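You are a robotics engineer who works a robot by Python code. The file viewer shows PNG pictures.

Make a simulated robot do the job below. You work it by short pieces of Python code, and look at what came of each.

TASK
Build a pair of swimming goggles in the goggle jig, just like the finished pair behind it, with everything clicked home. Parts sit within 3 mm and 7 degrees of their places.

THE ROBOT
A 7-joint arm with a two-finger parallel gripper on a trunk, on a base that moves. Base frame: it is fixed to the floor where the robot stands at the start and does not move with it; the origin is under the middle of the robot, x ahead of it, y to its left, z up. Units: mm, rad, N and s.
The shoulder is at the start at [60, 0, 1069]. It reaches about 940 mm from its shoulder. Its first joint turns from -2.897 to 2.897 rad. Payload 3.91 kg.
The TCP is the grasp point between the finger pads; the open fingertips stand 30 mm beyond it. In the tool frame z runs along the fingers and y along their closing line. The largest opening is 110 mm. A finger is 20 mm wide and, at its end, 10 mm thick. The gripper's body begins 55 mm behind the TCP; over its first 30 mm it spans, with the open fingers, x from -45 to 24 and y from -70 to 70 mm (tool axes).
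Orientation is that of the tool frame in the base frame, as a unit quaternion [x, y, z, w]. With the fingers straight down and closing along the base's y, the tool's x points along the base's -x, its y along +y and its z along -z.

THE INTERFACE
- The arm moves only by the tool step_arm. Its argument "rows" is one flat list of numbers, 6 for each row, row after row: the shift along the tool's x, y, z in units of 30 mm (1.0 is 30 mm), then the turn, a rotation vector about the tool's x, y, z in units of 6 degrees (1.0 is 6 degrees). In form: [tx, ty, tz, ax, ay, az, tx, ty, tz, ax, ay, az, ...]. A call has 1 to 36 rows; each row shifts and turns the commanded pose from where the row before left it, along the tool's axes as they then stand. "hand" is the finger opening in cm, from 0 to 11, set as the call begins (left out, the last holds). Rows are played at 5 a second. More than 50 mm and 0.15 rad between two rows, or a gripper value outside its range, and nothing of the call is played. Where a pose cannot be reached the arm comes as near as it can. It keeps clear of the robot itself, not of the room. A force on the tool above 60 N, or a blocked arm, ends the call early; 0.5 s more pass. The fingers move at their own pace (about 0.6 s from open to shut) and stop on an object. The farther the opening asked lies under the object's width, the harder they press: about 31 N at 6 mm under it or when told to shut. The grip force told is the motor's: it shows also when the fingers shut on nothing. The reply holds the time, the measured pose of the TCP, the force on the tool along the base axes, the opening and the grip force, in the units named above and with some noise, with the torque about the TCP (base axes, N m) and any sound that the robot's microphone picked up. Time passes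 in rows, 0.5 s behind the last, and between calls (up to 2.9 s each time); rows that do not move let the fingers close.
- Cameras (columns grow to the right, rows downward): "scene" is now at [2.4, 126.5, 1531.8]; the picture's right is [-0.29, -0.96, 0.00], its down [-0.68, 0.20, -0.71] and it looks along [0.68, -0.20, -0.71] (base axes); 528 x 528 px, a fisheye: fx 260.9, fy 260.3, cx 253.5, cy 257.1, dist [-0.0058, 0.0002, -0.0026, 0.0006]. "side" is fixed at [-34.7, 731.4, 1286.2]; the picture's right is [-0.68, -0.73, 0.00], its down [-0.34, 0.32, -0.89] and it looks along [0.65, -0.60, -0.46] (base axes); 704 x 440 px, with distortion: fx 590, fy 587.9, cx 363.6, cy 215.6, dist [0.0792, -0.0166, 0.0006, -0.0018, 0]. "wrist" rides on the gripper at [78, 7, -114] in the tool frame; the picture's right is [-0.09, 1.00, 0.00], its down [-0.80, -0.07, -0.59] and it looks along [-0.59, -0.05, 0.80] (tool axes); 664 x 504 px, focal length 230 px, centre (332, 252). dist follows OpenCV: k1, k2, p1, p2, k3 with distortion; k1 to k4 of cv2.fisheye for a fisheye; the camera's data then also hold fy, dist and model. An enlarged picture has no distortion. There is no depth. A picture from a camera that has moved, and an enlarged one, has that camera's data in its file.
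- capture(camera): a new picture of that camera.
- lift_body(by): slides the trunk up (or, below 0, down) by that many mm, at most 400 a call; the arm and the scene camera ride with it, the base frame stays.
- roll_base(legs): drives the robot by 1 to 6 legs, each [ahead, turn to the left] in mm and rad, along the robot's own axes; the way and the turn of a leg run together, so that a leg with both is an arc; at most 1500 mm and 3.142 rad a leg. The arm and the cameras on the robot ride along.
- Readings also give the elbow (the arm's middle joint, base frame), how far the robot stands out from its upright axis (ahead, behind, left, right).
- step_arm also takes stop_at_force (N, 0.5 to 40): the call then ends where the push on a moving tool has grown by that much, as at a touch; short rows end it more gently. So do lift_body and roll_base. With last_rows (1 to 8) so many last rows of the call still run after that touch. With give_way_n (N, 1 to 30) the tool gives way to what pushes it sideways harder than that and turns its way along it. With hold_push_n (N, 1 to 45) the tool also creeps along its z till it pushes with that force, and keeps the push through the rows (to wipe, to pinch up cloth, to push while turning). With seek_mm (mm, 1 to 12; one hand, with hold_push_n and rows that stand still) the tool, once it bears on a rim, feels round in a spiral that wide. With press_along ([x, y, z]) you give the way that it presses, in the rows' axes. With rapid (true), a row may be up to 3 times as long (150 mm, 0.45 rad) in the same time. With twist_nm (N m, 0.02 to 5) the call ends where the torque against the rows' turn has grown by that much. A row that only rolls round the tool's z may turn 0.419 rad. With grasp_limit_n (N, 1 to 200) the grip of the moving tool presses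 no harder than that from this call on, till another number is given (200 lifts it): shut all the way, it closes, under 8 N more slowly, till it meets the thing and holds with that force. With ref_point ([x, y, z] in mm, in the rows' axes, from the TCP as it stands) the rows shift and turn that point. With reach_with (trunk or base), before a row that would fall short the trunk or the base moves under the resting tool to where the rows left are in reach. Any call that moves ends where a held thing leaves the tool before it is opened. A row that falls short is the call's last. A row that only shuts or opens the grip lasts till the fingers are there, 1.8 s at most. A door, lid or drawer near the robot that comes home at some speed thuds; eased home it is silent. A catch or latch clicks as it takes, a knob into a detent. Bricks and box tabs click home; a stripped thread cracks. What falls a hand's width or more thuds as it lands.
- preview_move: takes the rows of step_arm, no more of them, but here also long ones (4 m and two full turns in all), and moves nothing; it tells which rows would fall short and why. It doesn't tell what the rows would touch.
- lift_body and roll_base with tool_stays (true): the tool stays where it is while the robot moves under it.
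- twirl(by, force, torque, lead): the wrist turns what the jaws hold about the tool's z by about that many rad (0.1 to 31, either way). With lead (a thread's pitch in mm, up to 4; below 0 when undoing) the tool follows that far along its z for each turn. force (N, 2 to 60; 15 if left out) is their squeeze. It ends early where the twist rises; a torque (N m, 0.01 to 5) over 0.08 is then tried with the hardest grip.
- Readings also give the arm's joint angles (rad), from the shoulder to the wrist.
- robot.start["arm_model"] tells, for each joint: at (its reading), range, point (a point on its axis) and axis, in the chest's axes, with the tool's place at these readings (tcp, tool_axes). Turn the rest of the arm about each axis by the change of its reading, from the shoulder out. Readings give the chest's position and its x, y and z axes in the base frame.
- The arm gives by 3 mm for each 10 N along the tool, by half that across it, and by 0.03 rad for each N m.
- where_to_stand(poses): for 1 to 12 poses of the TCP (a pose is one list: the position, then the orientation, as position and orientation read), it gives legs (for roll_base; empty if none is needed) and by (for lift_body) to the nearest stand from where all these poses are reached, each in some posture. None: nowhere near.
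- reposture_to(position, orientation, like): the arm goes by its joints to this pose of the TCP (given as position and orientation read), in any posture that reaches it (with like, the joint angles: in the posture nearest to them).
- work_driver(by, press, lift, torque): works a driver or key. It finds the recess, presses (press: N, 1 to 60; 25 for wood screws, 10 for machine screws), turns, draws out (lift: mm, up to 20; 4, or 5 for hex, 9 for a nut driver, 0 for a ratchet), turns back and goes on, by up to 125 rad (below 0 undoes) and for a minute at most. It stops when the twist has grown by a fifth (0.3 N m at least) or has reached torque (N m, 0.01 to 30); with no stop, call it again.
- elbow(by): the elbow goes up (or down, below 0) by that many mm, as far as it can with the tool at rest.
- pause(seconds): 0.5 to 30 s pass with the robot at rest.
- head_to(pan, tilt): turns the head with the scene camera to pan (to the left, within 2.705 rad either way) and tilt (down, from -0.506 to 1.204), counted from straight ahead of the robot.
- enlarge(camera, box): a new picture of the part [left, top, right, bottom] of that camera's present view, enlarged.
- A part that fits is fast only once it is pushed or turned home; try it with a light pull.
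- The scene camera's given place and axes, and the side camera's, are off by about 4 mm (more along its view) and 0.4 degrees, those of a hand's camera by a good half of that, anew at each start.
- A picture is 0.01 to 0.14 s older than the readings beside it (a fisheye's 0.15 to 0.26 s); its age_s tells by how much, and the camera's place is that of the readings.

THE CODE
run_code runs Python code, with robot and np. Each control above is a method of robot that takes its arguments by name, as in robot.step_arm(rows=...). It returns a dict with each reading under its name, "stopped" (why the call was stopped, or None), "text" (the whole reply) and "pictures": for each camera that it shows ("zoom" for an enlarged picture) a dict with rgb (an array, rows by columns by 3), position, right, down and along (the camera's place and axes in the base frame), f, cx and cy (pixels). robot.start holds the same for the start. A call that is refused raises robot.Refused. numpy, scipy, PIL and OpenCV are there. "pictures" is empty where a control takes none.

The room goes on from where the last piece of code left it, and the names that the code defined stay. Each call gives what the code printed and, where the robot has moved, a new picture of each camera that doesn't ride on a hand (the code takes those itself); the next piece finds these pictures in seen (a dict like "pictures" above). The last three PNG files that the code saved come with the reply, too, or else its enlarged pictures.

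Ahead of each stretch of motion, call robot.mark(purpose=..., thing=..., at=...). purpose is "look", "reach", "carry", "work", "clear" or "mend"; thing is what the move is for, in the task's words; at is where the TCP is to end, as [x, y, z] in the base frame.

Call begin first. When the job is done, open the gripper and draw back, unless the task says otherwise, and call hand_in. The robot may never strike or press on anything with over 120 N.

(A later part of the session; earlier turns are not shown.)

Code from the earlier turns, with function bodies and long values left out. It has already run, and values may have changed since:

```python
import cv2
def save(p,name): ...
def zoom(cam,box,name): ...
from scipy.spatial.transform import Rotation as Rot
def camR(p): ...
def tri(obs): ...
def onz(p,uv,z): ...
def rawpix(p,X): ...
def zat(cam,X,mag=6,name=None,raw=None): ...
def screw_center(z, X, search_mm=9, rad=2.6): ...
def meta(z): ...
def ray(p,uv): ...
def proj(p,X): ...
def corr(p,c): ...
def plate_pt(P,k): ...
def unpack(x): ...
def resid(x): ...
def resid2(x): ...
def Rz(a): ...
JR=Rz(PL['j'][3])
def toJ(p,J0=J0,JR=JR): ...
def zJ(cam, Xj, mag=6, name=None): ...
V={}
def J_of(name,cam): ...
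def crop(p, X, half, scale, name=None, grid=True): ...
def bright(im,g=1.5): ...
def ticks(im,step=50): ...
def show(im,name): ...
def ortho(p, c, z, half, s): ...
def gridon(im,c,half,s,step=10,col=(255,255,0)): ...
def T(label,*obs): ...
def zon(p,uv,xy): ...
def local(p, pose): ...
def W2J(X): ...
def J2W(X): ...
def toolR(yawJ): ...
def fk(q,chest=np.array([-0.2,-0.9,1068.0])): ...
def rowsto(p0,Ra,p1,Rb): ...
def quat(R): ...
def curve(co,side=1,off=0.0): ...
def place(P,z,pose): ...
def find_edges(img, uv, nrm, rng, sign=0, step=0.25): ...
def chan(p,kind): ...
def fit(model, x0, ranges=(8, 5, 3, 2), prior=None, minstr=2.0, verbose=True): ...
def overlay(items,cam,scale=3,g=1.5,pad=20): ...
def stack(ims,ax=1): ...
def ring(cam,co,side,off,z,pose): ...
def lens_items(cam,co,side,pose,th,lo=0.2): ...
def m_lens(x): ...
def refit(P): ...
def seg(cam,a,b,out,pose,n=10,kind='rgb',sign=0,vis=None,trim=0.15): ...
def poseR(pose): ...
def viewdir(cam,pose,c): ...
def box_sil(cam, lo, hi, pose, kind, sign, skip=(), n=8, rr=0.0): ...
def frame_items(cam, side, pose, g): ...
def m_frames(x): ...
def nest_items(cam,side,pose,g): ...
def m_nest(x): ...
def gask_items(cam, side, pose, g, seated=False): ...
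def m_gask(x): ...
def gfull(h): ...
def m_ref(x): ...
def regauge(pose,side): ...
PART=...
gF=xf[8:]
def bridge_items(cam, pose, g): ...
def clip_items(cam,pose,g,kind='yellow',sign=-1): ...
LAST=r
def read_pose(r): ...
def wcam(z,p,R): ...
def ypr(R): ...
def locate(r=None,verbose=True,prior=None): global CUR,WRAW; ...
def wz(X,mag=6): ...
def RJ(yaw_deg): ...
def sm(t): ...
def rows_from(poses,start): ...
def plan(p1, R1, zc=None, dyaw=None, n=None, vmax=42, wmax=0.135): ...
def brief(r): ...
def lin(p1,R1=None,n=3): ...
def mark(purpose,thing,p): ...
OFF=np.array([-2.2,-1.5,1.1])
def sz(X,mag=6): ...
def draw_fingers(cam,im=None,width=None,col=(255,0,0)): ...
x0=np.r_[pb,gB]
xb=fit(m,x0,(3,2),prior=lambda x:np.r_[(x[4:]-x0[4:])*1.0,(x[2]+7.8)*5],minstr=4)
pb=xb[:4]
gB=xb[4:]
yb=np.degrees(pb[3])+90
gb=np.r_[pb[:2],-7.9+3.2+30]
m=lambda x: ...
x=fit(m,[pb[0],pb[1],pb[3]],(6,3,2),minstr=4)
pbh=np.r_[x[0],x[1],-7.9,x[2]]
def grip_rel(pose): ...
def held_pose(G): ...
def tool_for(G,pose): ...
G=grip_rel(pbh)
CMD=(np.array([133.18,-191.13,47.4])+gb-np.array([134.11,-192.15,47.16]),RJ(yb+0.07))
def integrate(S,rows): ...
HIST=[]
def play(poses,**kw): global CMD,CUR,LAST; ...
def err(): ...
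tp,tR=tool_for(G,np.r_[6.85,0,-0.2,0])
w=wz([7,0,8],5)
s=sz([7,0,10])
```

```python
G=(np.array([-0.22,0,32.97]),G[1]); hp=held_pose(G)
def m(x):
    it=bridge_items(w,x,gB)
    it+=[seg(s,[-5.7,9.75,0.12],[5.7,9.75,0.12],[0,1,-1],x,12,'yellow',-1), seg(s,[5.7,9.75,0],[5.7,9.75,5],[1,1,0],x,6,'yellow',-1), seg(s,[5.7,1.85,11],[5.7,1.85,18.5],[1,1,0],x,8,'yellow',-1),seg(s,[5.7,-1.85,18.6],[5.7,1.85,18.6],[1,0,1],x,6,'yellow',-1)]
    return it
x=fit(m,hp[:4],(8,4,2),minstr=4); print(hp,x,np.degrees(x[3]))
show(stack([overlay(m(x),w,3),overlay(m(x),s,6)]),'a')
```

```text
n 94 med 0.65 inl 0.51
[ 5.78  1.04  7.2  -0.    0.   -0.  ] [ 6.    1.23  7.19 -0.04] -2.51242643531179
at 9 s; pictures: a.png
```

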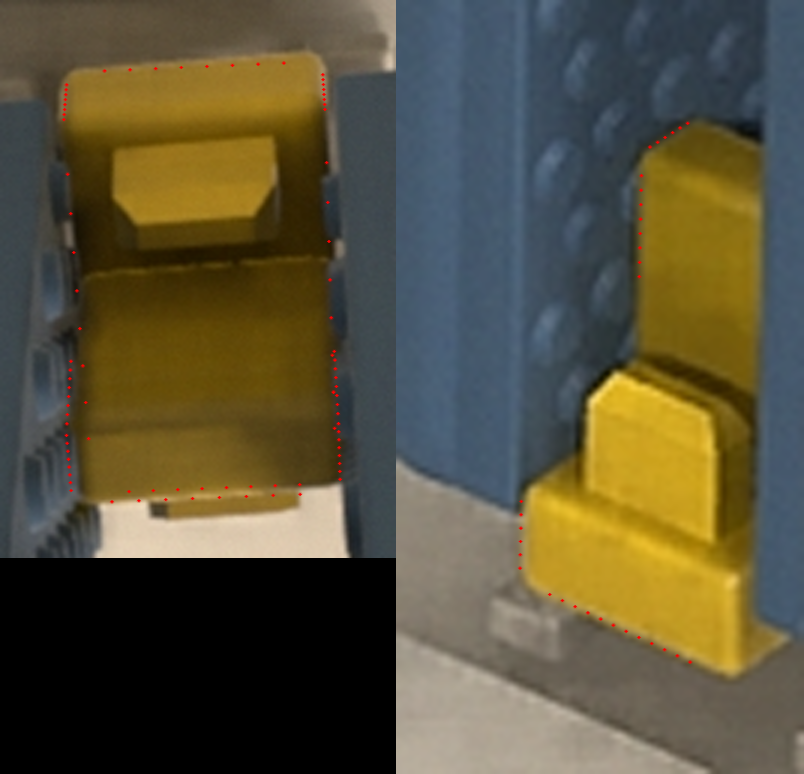

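```python
G=(np.array([-0.3,-0.05,32.97]),G[1])
tp,tR=tool_for(G,np.r_[6.85,0,-0.2,0]); tR=RJ(90)
mark('carry','nose bridge',tp)
play(lin(tp+[0,0,3],tR,2)); locate(); err(); print('aim',tp+[0,0,3]); print('bridge',held_pose(G))
```

```text
time: 10.0 | position: [514.1, 168.0, 793.0] | contact_force: [-0.2, -0.2, -0.9] | torque: [0.0, 0.01, 0.0] | width: 11.6 | finger_force: 19.8 | joints allow a turn about the tool's z of: [5.411, -2.793]
screws ['j2', 'j3', 'r1'] rms px 0.08 
 TCP [ 7.55  0.45 36.29] ypr [89.83  0.04 -0.04] tip [7.57 0.47 6.29] 
 vs reading [-0.21  0.8   0.49] [-0.04  0.05  0.2 ] sd [0.09 0.1  0.26] [0.15 0.09 0.02]
 actual-cmd [-0.47  0.52  0.33] [-0.18  0.11  0.01] q [-0.154, 0.737, 0.108, 2.135, -0.264, 0.283, -1.079] chest [71.6, 4.2, 1069.6]
aim [ 6.81 -0.24 35.77]
bridge [ 7.62  0.77  3.32 -0.    0.   -0.  ]
at 10 s; pictures: scene, side, 232_zoom.png, 233_zoom.png, 234_zoom.png
```

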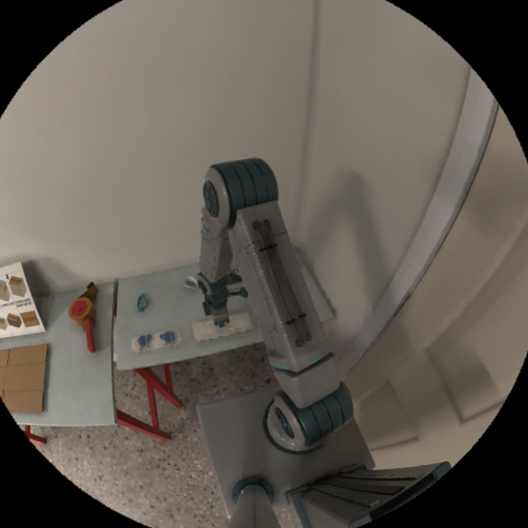

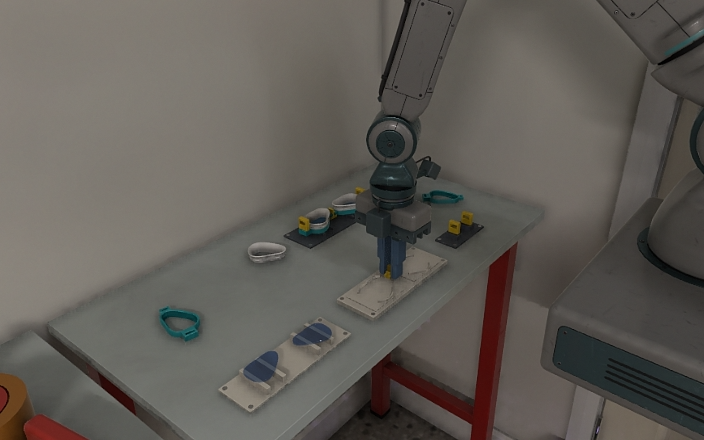

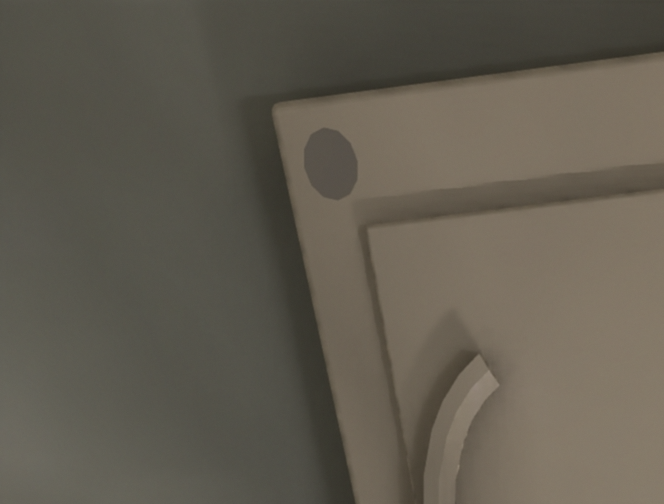

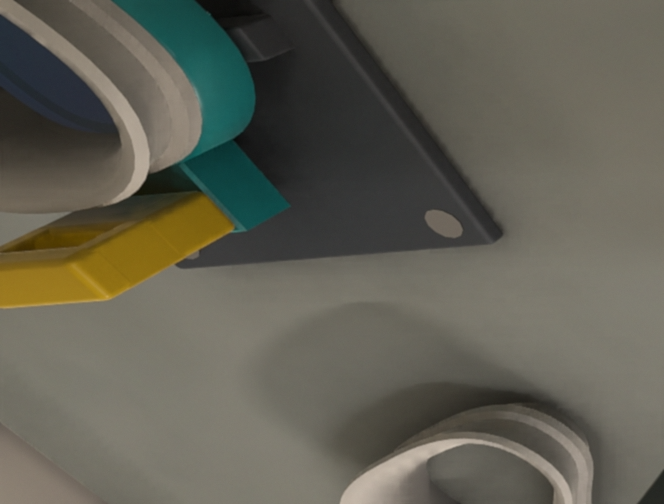

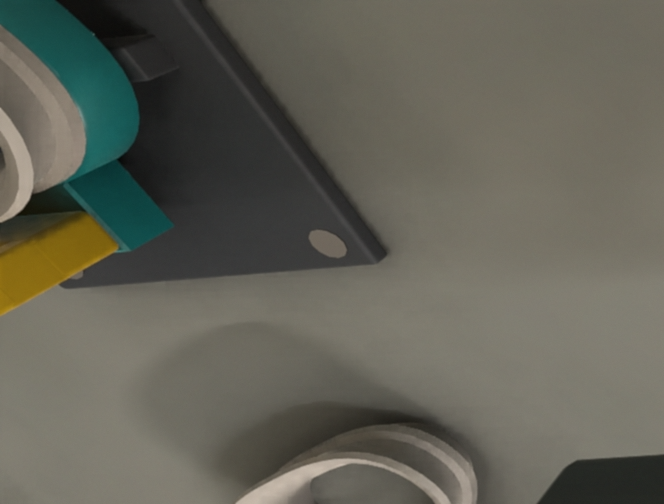

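```python
def nopic(): show(np.zeros((4,4,3),np.uint8),'n')
play(lin(CUR[0]+[-0.65,-0.7,-3.9],tR,3),stop_at_force=4); locate(); err(); print('bridge',held_pose(G))
w=wz([7,0,8],5); s=sz([7,0,10])
show(stack([bright(w['rgb'],1.4),bright(crop(s,[7,0,6],(100,80),3)['rgb'])]),'a')
```

```text
time: 11.4 | position: [513.5, 167.5, 791.7] | contact_force: [1.2, 0.9, 0.7] | torque: [-0.02, 0.0, -0.01] | width: 11.6 | finger_force: 20.3 | joints allow a turn about the tool's z of: [5.411, -2.793] | stopped in row 3: the force on the tool changed by as much as was asked; the commanded pose now lies on the row's line, as far along as the tool got
screws ['j2', 'j3', 'r1'] rms px 0.07 
 TCP [ 7.33 -0.6  33.36] ypr [90.33 -0.07 -0.1 ] tip [ 7.38 -0.64  3.36] 
 vs reading [ 0.23  0.16 -1.14] [ 0.02 -0.02  0.22] sd [0.09 0.1  0.26] [0.15 0.09 0.02]
 actual-cmd [-0.04  0.18  1.3 ] [ 0.15  0.05 -0.09] q [-0.152, 0.744, 0.106, 2.135, -0.269, 0.276, -1.084] chest [71.4, 4.2, 1069.6]
bridge [ 7.43 -0.34  0.39  0.    0.   -0.  ]
at 11 s; pictures: scene, side, a.png
```

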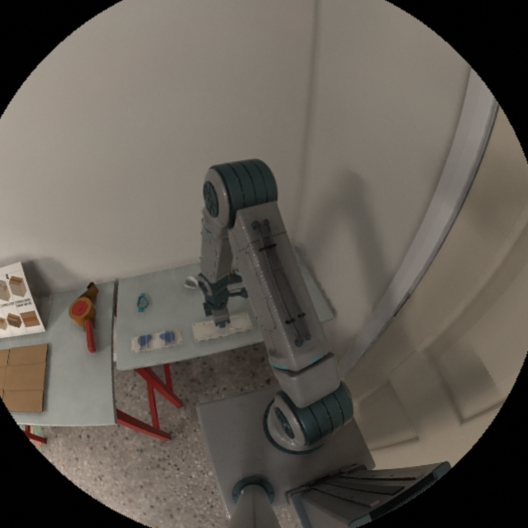

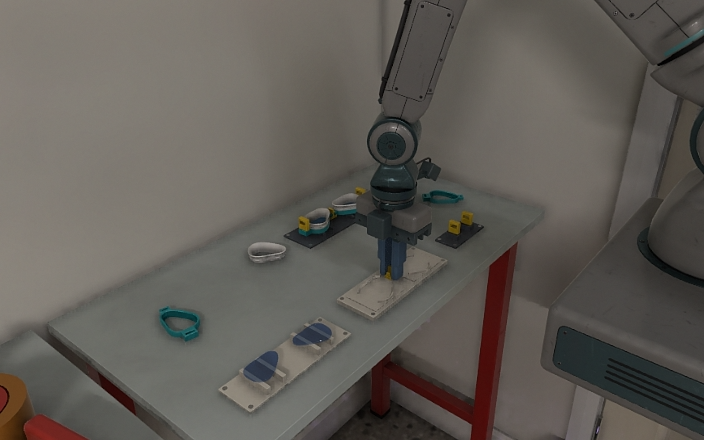

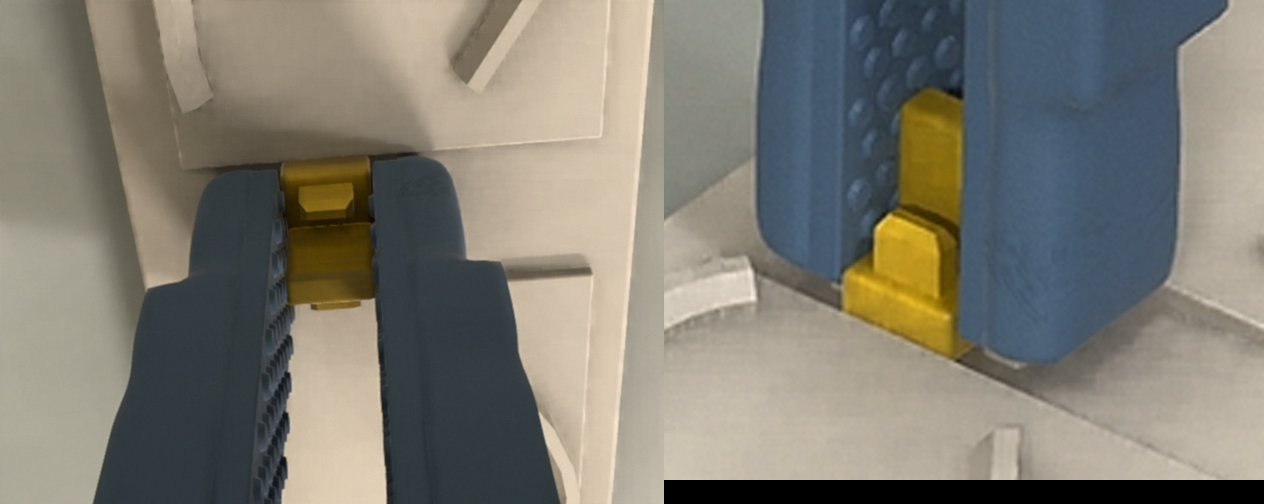

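```python
OFF=OFF+np.array([-0.3,0.3,-0.5])
def read_pose(r): return W2J(r['position'])+OFF, Rz(0.003)@JR.T@Rot.from_quat(r['orientation']).as_matrix()
mark('clear','nose bridge',CUR[0]+[0,0,30])
play([CUR],hand=6.2,grasp_limit_n=200)
pf=PART['frameR']; gp=np.r_[(pf[:3]+Rz(pf[3])@[-1.6,-48,0])[:2],-7.85+4.3+30]; yf=np.degrees(pf[3])-90
mark('reach','right frame',gp)
play(plan(gp+[0,0,12],RJ(yf),zc=85,n=12)); locate(); err(); print('aim',gp+[0,0,12],yf)
s=sz([7,0,10]); m=lambda x:bridge_items(s,np.r_[x[0],x[1],-0.2,x[2]],gB); x=fit(m,[7.3,-0.3,0],(3,2),minstr=4); print('bridge',x,np.degrees(x[2])); i1=overlay(m(x),s,5)
w=wz(pf[:3]+Rz(pf[3])@[0,-43,5],3.5)
m=lambda x:frame_items(w,-1,np.r_[x[0],x[1],-7.85,x[2]],gF); x=fit(m,pf[[0,1,3]],(5,3,2)); print('frame',pf,x,np.degrees(x[2]))
show(stack([i1,overlay(m(x),w,2)]),'a')
```

```text
time: 11.9 | position: [513.5, 167.6, 791.5] | contact_force: [0.3, -0.7, -0.5] | mean force: [-0.22, -0.27, 0.0] | torque: [-0.02, 0.0, 0.02] | width: 62.0 | finger_force: 0.1 | joints allow a turn about the tool's z of: [5.411, -2.793]
time: 15.2 | position: [654.8, -119.6, 794.9] | contact_force: [0.2, 0.2, -0.7] | torque: [0.0, 0.0, 0.02] | width: 62.0 | finger_force: 0.1 | joints allow a turn about the tool's z of: [4.887, -2.618]
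screws ['j0', 'j2', 'c0', 'c2', 'c3'] rms px 0.24 
 TCP [ 106.56 -302.9    37.87] ypr [42.62  0.03 -0.2 ] tip [ 106.66 -302.89    7.87] 
 vs reading [-0.67  1.38  0.67] [-0.04 -0.34 -0.05] sd [0.09 0.13 0.41] [0.04 0.11 0.02]
 actual-cmd [-0.51 -0.7   0.64] [ 0.18  0.08 -0.29] q [0.412, 0.901, 0.04, 1.677, -0.058, 0.567, -1.082] chest [71.6, 4.0, 1069.6]
aim [ 107.83 -301.76   38.45] 42.5938114464073
  n 58 med 0.14 inl 0.93
bridge [ 7.62 -0.48  0.  ] 0.1665651999083793
  n 228 med 0.42 inl 0.70
frame [  71.41 -333.06   -7.67    2.31] [  71.92 -332.91    2.32] 132.64204508593582
at 15 s; pictures: scene, side, a.png
```

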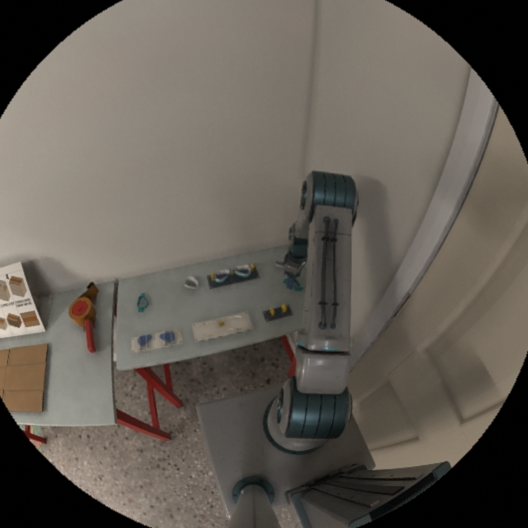

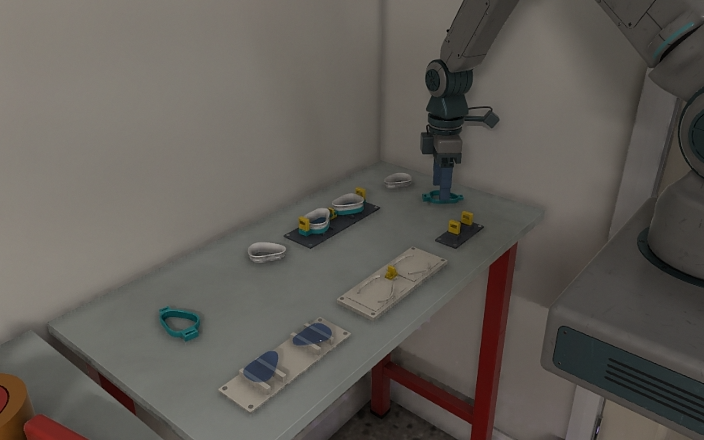

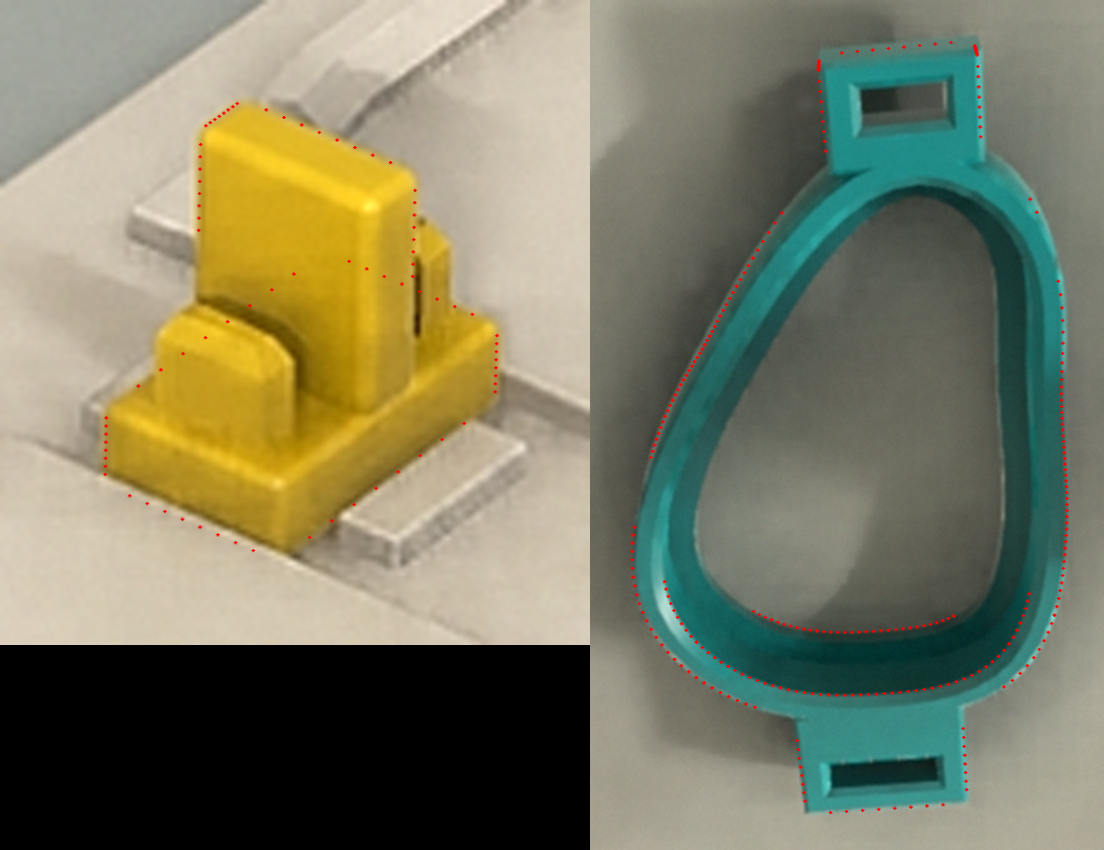

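```python
def finger_check(verbose=True):
    # residual (mm) of the far pad's bottom edge and outline edge in the side camera
    p,R=CUR; s=sz(p+25*R[:,2]); c=R.T@(s['position']-p); sg=-np.sign(c[1]); wv=sg*(LAST['width']/2+0.75); sx=-np.sign(c[0]); out=[]
    for a,b,o in [([-8,wv,30],[8,wv,30],[0,0,1]),([sx*9.7,wv,10],[sx*9.7,wv,28],[sx,0,0])]:
        L=np.linspace(a,b,14); X=p+L@R.T; uv=proj(s,X); t=uv[-1]-uv[0]; t/=np.linalg.norm(t); n=np.array([t[1],-t[0]]); k=((proj(s,X+R@np.array(o,float))-uv)@n).mean()
        d,st=find_edges(chan(s,'blue'),uv,np.tile(n*np.sign(k),(14,1)),5,-1); ok=st>3
        out.append((round(float(np.median(d[ok])/abs(k)),2) if ok.sum()>2 else None,int(ok.sum())))
    if verbose: print(' finger check (tip lower by, edge out by):',out)
    return out
finger_check()
pf=np.r_[71.7,-333.0,-7.85,np.radians(132.62)]; gp=np.r_[(pf[:3]+Rz(pf[3])@[-1.6,-48,0])[:2],-7.85+4.3+30]
mark('reach','right frame',gp)
play(lin(gp,RJ(42.62),3)); locate(); err(); finger_check(); print('aim',gp); nopic()
```

```text
finger check (tip lower by, edge out by): [(0.15, 9), (None, 0)]
time: 16.1 | position: [653.9, -117.4, 783.8] | contact_force: [-0.5, -0.5, -0.7] | torque: [0.03, -0.03, 0.02] | width: 62.0 | finger_force: 0.1 | joints allow a turn about the tool's z of: [4.887, -2.618]
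screws ['c0', 'c2', 'c3'] rms px 0.05 
 TCP [ 107.19 -301.99   26.48] ypr [42.59  0.07  0.02] tip [ 107.18 -301.96   -3.52] 
 vs reading [ 0.55 -0.01  0.38] [-0.04 -0.02 -0.08] sd [0.14 0.14 0.44] [0.09 0.13 0.05]
 actual-cmd [-1.37 -1.    0.68] [ 0.15  0.14 -0.28] q [0.41, 0.923, 0.038, 1.67, -0.059, 0.55, -1.079] chest [71.6, 4.0, 1069.6]
 finger check (tip lower by, edge out by): [(0.23, 9), (None, 0)]
aim [ 108.1  -301.67   26.45]
at 16 s; pictures: scene, side
```

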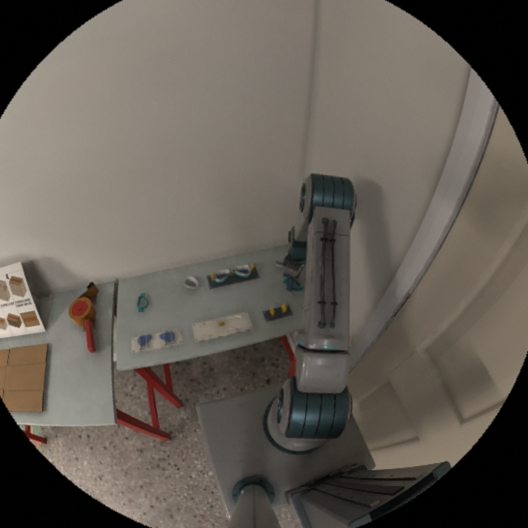

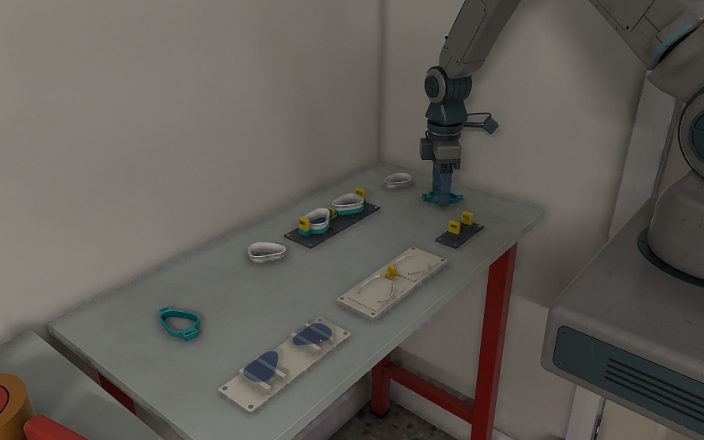

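```python
play([CUR],hand=3.9); locate(); err(); finger_check()
c=pf[:3]+Rz(pf[3])@[0,-43,5]; w=wz(c,3.3); s=sz(c)
def occl(it,width=None):
    # hide model points that lie behind a finger
    p,R=CUR; wv=(LAST['width'] if width is None else width)/2; out=[]
    for cam,X,Tn,Nn,mask,kind,sign in it:
        a=(X-p)@R; b=R.T@(cam['position']-p); d=b-a; hid=np.zeros(len(X),bool)
        boxes=[([-45,-70,-90],[24,70,-53])]
        for sg in (1,-1):
            for th,z0,z1 in [(10.5,0,31),(15,-60,3)]:
                y0,y1=sorted([sg*(wv-0.8),sg*(wv+th+0.8)]); boxes.append(([-11,y0,z0],[11,y1,z1]))
        for lo,hi in boxes:
            t0=(np.array(lo)-a)/(d+1e-12); t1=(np.array(hi)-a)/(d+1e-12)
            tn=np.minimum(t0,t1).max(1); tf=np.maximum(t0,t1).min(1); hid|=(tf>np.maximum(tn,0))&(tn<1)
        out.append((cam,X,Tn,Nn,mask&~hid,kind,sign))
    return out
m=lambda x:occl(frame_items(w,-1,x,gF)+frame_items(s,-1,x,gF)); x=fit(m,np.r_[pf,0,0],(6,4,2,2)); print('frame',x[:3],np.degrees(x[3:])); G=grip_rel(x); print(G[0])
show(stack([overlay(m(x),w,2),overlay(m(x),s,3)]),'a')
```

```text
time: 16.6 | position: [654.1, -117.5, 783.7] | contact_force: [-0.3, -1.1, -0.2] | mean force: [-0.33, 0.13, 0.2] | torque: [0.03, -0.02, -0.02] | width: 44.3 | finger_force: 18.3 | joints allow a turn about the tool's z of: [4.887, -2.618]
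screws ['c0', 'c2', 'c3'] rms px 0.03 
 TCP [ 107.41 -301.88   26.1 ] ypr [42.65  0.07  0.07] tip [ 107.37 -301.84   -3.9 ] 
 vs reading [0.59 0.22 0.1 ] [-0.04  0.03 -0.02] sd [0.14 0.14 0.43] [0.09 0.13 0.05]
 actual-cmd [-1.15 -0.89  0.3 ] [ 0.21  0.15 -0.23] q [0.41, 0.923, 0.038, 1.67, -0.059, 0.55, -1.079] chest [71.5, 4.1, 1069.6]
 finger check (tip lower by, edge out by): [(-0.46, 3), (None, 0)]
  n 410 med 0.32 inl 0.74
frame [  71.21 -333.     -7.76] [132.5   -0.21  -0.04]
[47.71  1.58 33.87]
at 17 s; pictures: scene, side, a.png
```

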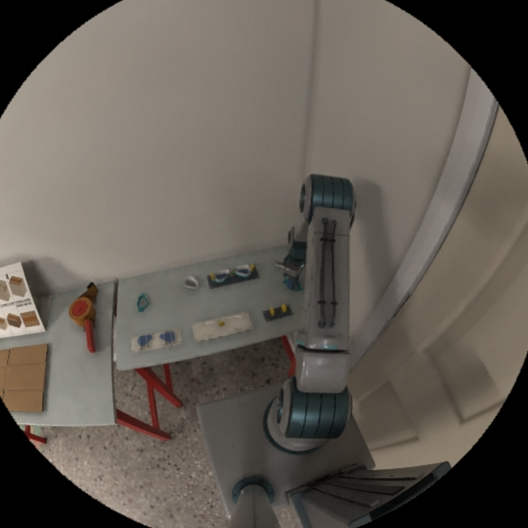

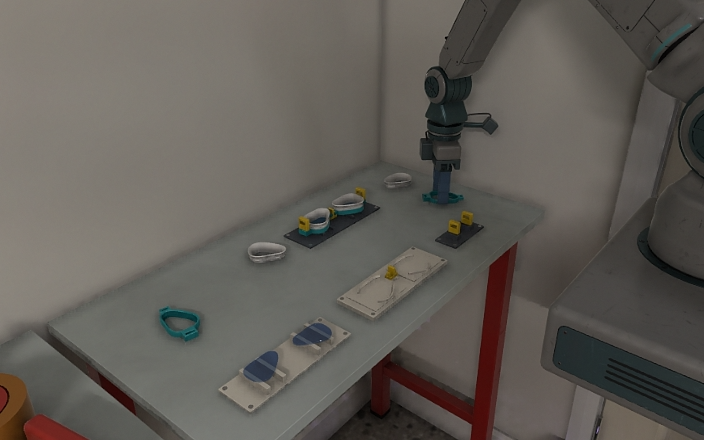

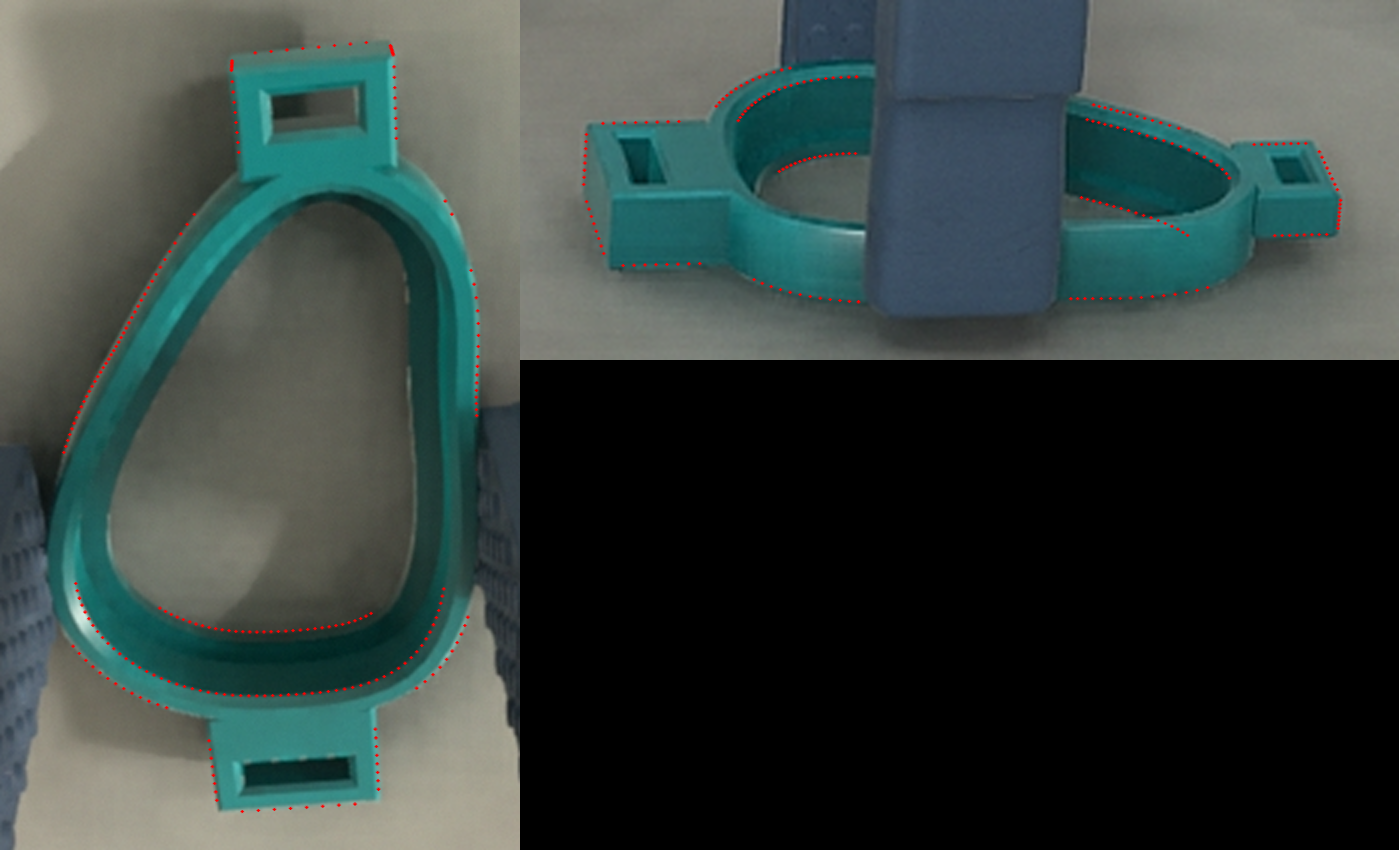

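```python
G=grip_rel(np.r_[x[:4],0,0])
tp,tR=tool_for(G,np.r_[0.4,-0.6,1.9,0]); print(tp,ypr(tR))
mark('carry','right frame',tp)
play(plan(tp+[0,-0.5,16],tR,zc=95,n=14),hand=3.6); locate(); err(); finger_check(); hp=held_pose(G); print('frame by grip',hp[:3],np.degrees(hp[3:]))
def look_frame(side,hp,name='a',rng=(6,4,2,2)):
    global w,s
    c=hp[:3]+poseR(hp)@[0,40*side,5]; w=wz(c,3.0); s=sz(c)
    m=lambda x:occl(frame_items(w,side,x,gF)+frame_items(s,side,x,gF)); x=fit(m,hp,rng)
    print('frame',x[:3],np.degrees(x[3:]),'slot',place(np.array([[6.93,7.0*side]]),4,x)[0],'big tab',place(np.array([[0,79.4*side]]),0,x)[0])
    show(stack([overlay(m(x),w,2,pad=45),overlay(m(x),s,3,pad=55)]),name); return x
x=look_frame(-1,hp); print(grip_rel(x)[0])
```

```text
[ -1.11 -48.31  35.76] [-89.85  -0.    -0.1 ]
time: 23.5 | position: [514.8, 119.9, 810.1] | contact_force: [0.9, -0.3, -0.1] | torque: [0.0, 0.01, -0.01] | width: 44.1 | finger_force: 30.5 | joints allow a turn about the tool's z of: [2.443, -5.76]
screws ['j2', 'r1'] rms px 0.01 
 TCP [  1.3  -47.42  51.82] ypr [-90.28  -0.06   0.05] tip [  1.27 -47.45  21.82] 
 vs reading [-0.23  0.37 -0.58] [ 0.02 -0.03 -0.08] sd [0.29 0.33 0.28] [0.17 0.15 0.09]
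 actual-cmd [0.23 0.04 0.61] [-0.21  0.1  -0.08] q [-0.487, 0.726, -0.41, 2.189, 0.796, 0.377, 0.99] chest [71.5, 4.2, 1069.9]
 finger check (tip lower by, edge out by): [(-0.38, 8), (-0.09, 13)]
frame by grip [ 3.08  0.25 17.91] [-0.42 -0.06  0.15]
  n 485 med 0.31 inl 0.83
frame [ 2.96  0.34 17.81] [-0.29 -0.45 -0.01] slot [ 9.85 -6.66 21.86] big tab [  2.56 -79.05  18.43]
[47.8   1.46 33.97]
at 24 s; pictures: scene, side, a.png
```

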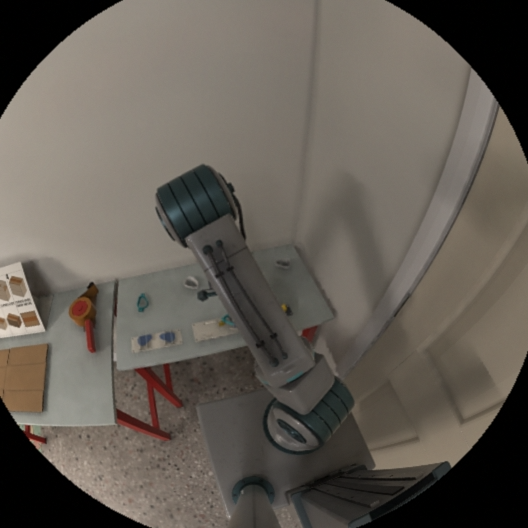

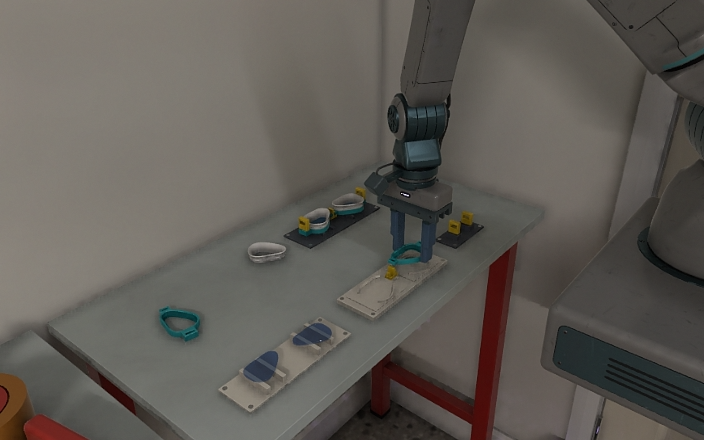

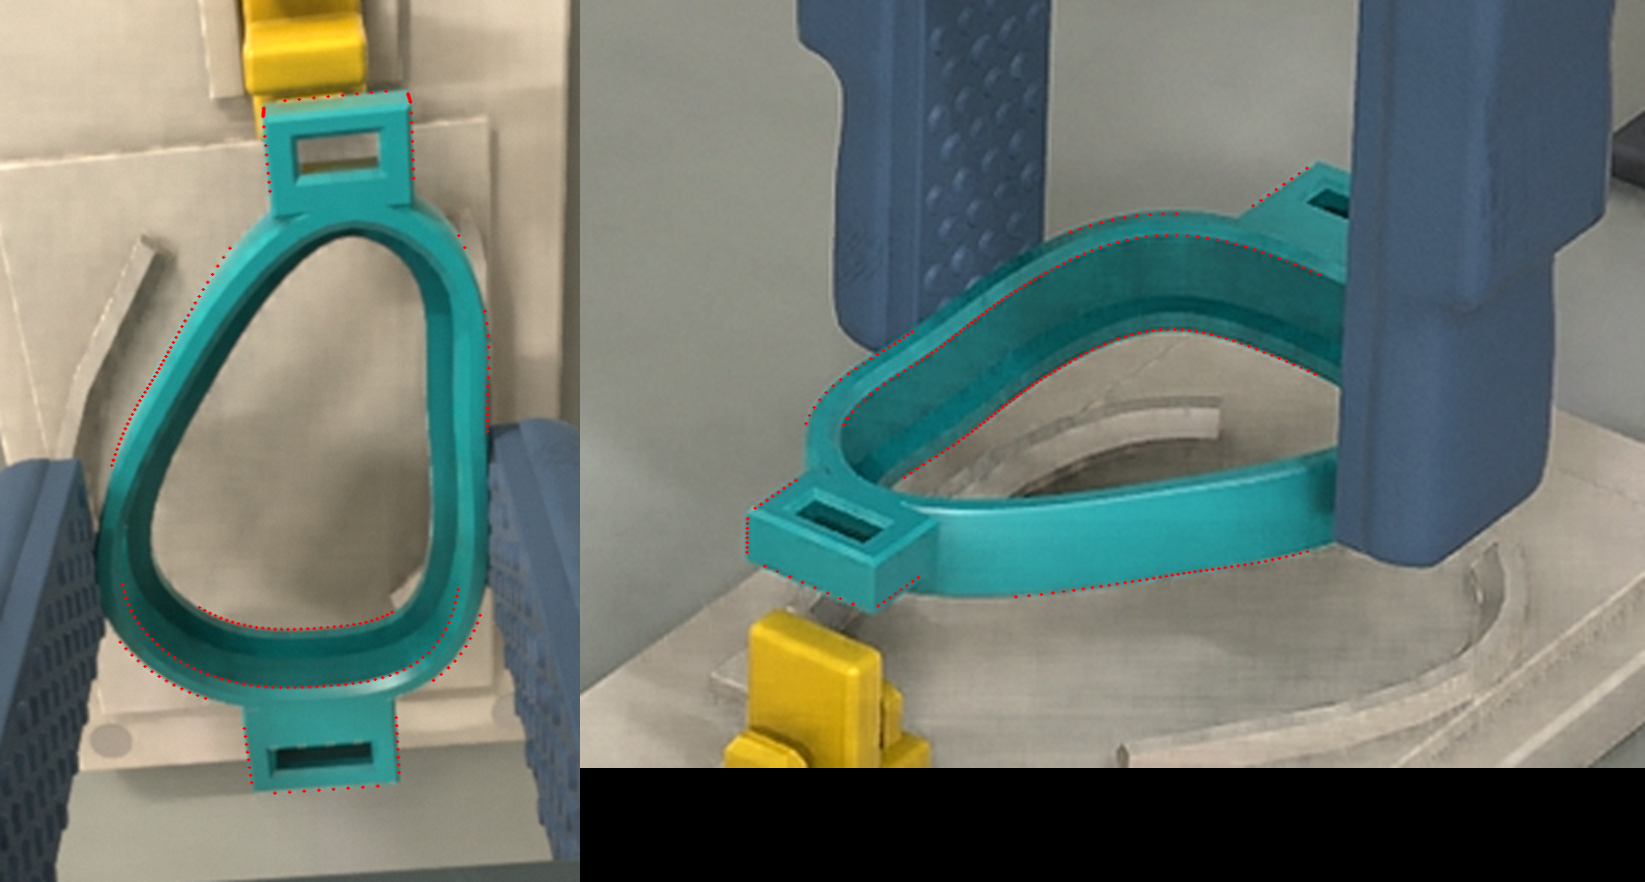

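```python
G=grip_rel(x); xF=x
wb=wz([7,0,10],6); sb=sz([7,0,10])
m=lambda x:bridge_items(wb,x,gB)+bridge_items(sb,x,gB); xB=fit(m,[7.5,-0.4,-0.1,0],(6,3,2),minstr=4); print('bridge',xB)
def approach(p1,R1,n=4,lead=0.5):
    # sideways correction is done early in the descent
    p0,Ra=CUR; rv=Rot.from_matrix(R1@Ra.T).as_rotvec(); out=[]
    for i in range(1,n+1):
        t=i/n; a=sm(t/lead); p=p0+(p1-p0)*a; p[2]=p0[2]+(p1[2]-p0[2])*sm(t**1.4); out.append((p,Rot.from_rotvec(rv*a).as_matrix()@Ra))
    return out
tp,tR=tool_for(G,np.r_[xB[0]-6.93+0.1,xB[1]-0.5,8.3,-0.003,-0.004,0]); print(tp,ypr(tR))
mark('carry','right frame',tp-[0,0,6.4])
play(approach(tp,tR,5,0.4),stop_at_force=4); locate(); err(); hp=held_pose(G); print('frame by grip',hp[:3],np.degrees(hp[3:])); x=look_frame(-1,hp)
```

```text
n 135 med 0.45 inl 0.76
bridge [ 7.27 -0.21  0.21  0.01]
[ -1.11 -48.6   42.13] [-90.16   0.16   0.07]
time: 24.9 | position: [512.1, 118.2, 801.3] | contact_force: [0.0, 0.3, -0.2] | torque: [-0.02, -0.02, 0.03] | width: 44.1 | finger_force: 30.7 | joints allow a turn about the tool's z of: [2.443, -5.76]
screws ['j2', 'r1'] rms px 0.03 
 TCP [ -1.   -47.32  43.05] ypr [-90.19  -0.02  -0.01] tip [ -1.   -47.33  13.05] 
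 vs reading [ 0.37  1.78 -0.55] [ 0.05 -0.1  -0.15] sd [0.29 0.34 0.31] [0.17 0.16 0.1 ]
 actual-cmd [0.35 1.35 1.52] [-0.24 -0.09 -0.15] q [-0.464, 0.742, -0.382, 2.192, 0.815, 0.351, 0.97] chest [71.5, 4.2, 1069.9]
frame by grip [0.62 0.47 9.06] [-0.2  -0.42 -0.08]
  n 462 med 0.31 inl 0.76
frame [0.53 0.51 9.27] [-0.11 -0.2  -0.22] slot [ 7.43 -6.49 13.32] big tab [  0.38 -78.89   9.54]
at 25 s; pictures: scene, side, a.png
```

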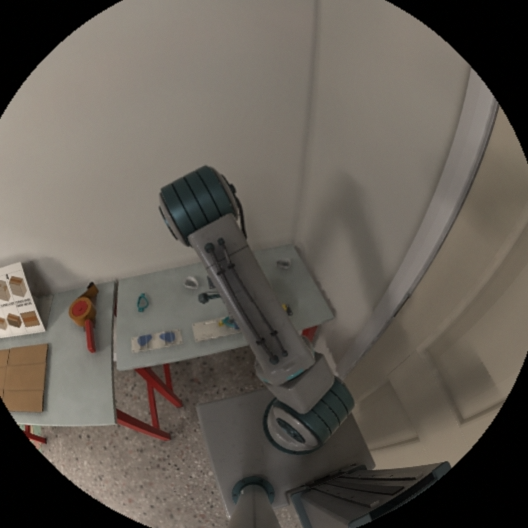

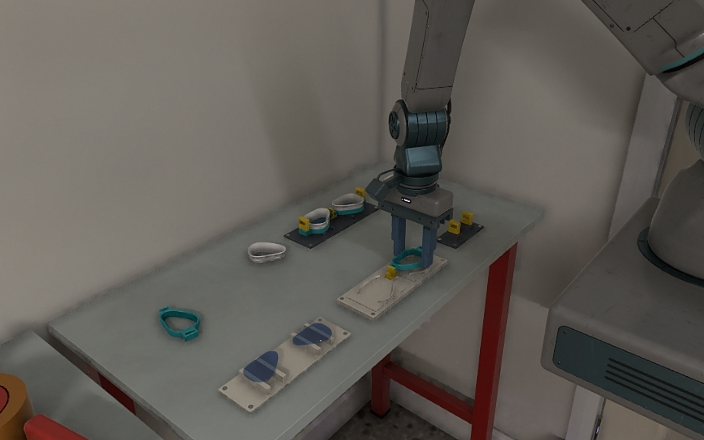

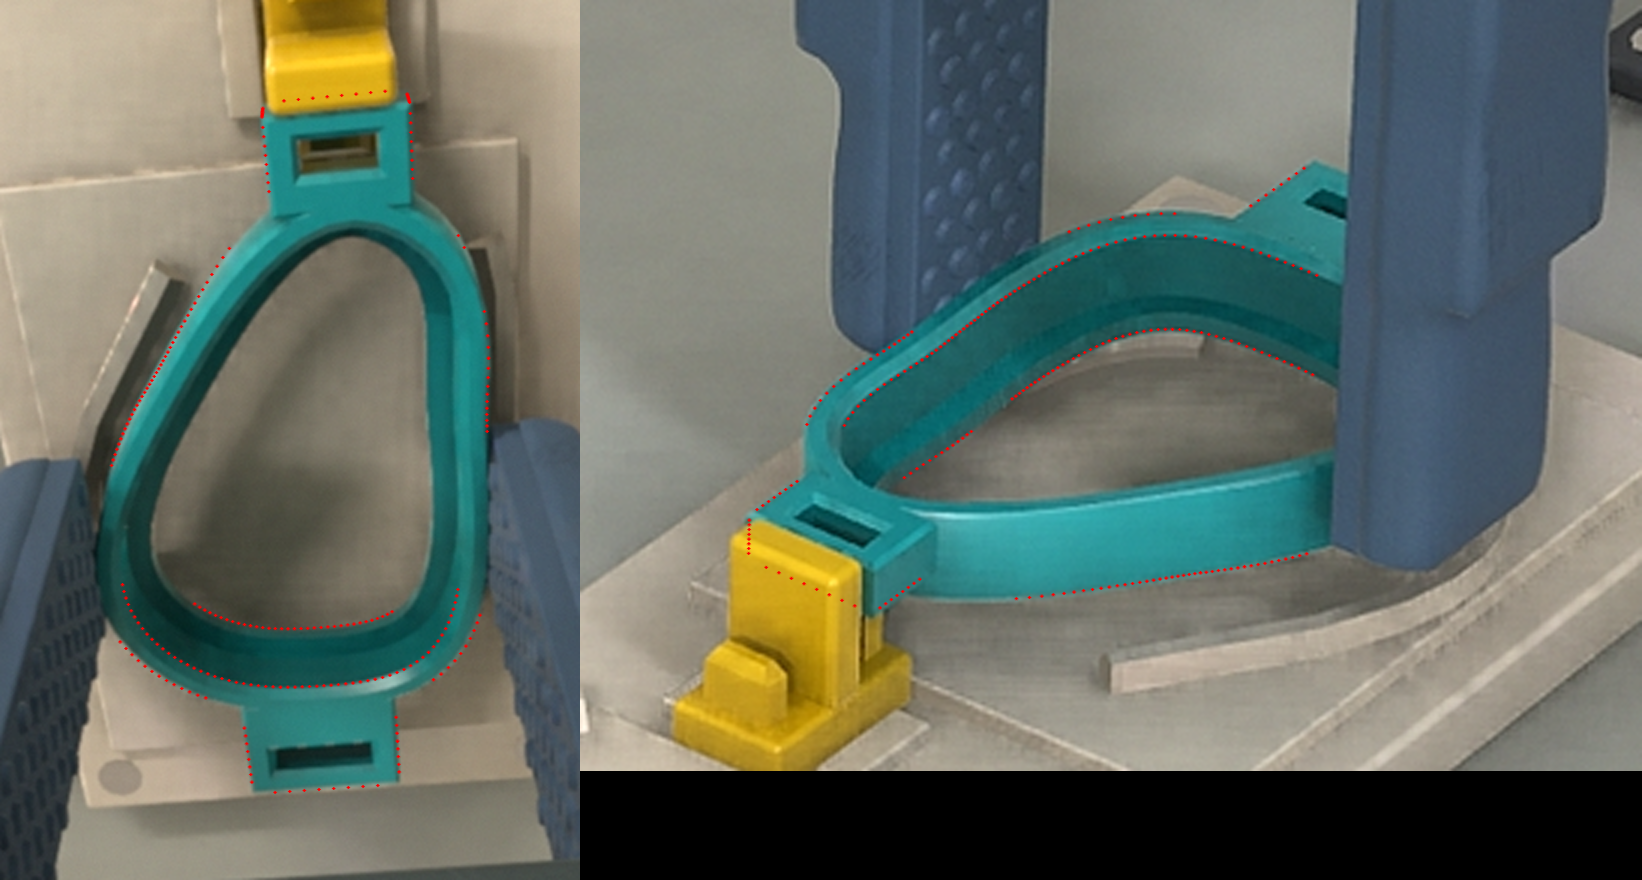

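```python
mark('work','right frame',CUR[0]+[-0.1,-0.7,-7.3])
r=play(approach(CUR[0]+[-0.1,-0.7,-9.0],CUR[1],5,0.4)); locate(); err(); hp=held_pose(G); print('frame by grip',hp[:3],np.degrees(hp[3:])); x=look_frame(-1,hp,rng=(10,6,4,2,2))
```

```text
time: 26.2 | position: [512.0, 118.6, 793.0] | contact_force: [1.1, 0.5, 7.4] | torque: [-0.07, 0.04, 0.01] | width: 44.1 | finger_force: 30.8 | joints allow a turn about the tool's z of: [2.443, -5.76]
screws ['j2'] rms px 0.00 
 TCP [ -1.6  -48.57  35.25] ypr [-90.2   -0.09  -0.07] tip [ -1.57 -48.62   5.25] 
 vs reading [-0.18  0.12 -0.05] [ 0.  0. -0.] sd [0.41 1.26 1.52] [0.17 0.17 0.17]
 actual-cmd [-0.13  0.78  2.72] [-0.25 -0.15 -0.22] q [-0.443, 0.757, -0.358, 2.19, 0.831, 0.33, 0.953] chest [70.8, 4.1, 1069.4]
frame by grip [ 0.07 -0.83  1.21] [-0.21 -0.48 -0.14]
  n 437 med 0.42 inl 0.74
frame [-0.01 -0.1   2.72] [-0.03 -0.02 -0.37] slot [ 6.89 -7.11  6.77] big tab [ -0.05 -79.5    2.75]
at 26 s; pictures: scene, side, a.png
```

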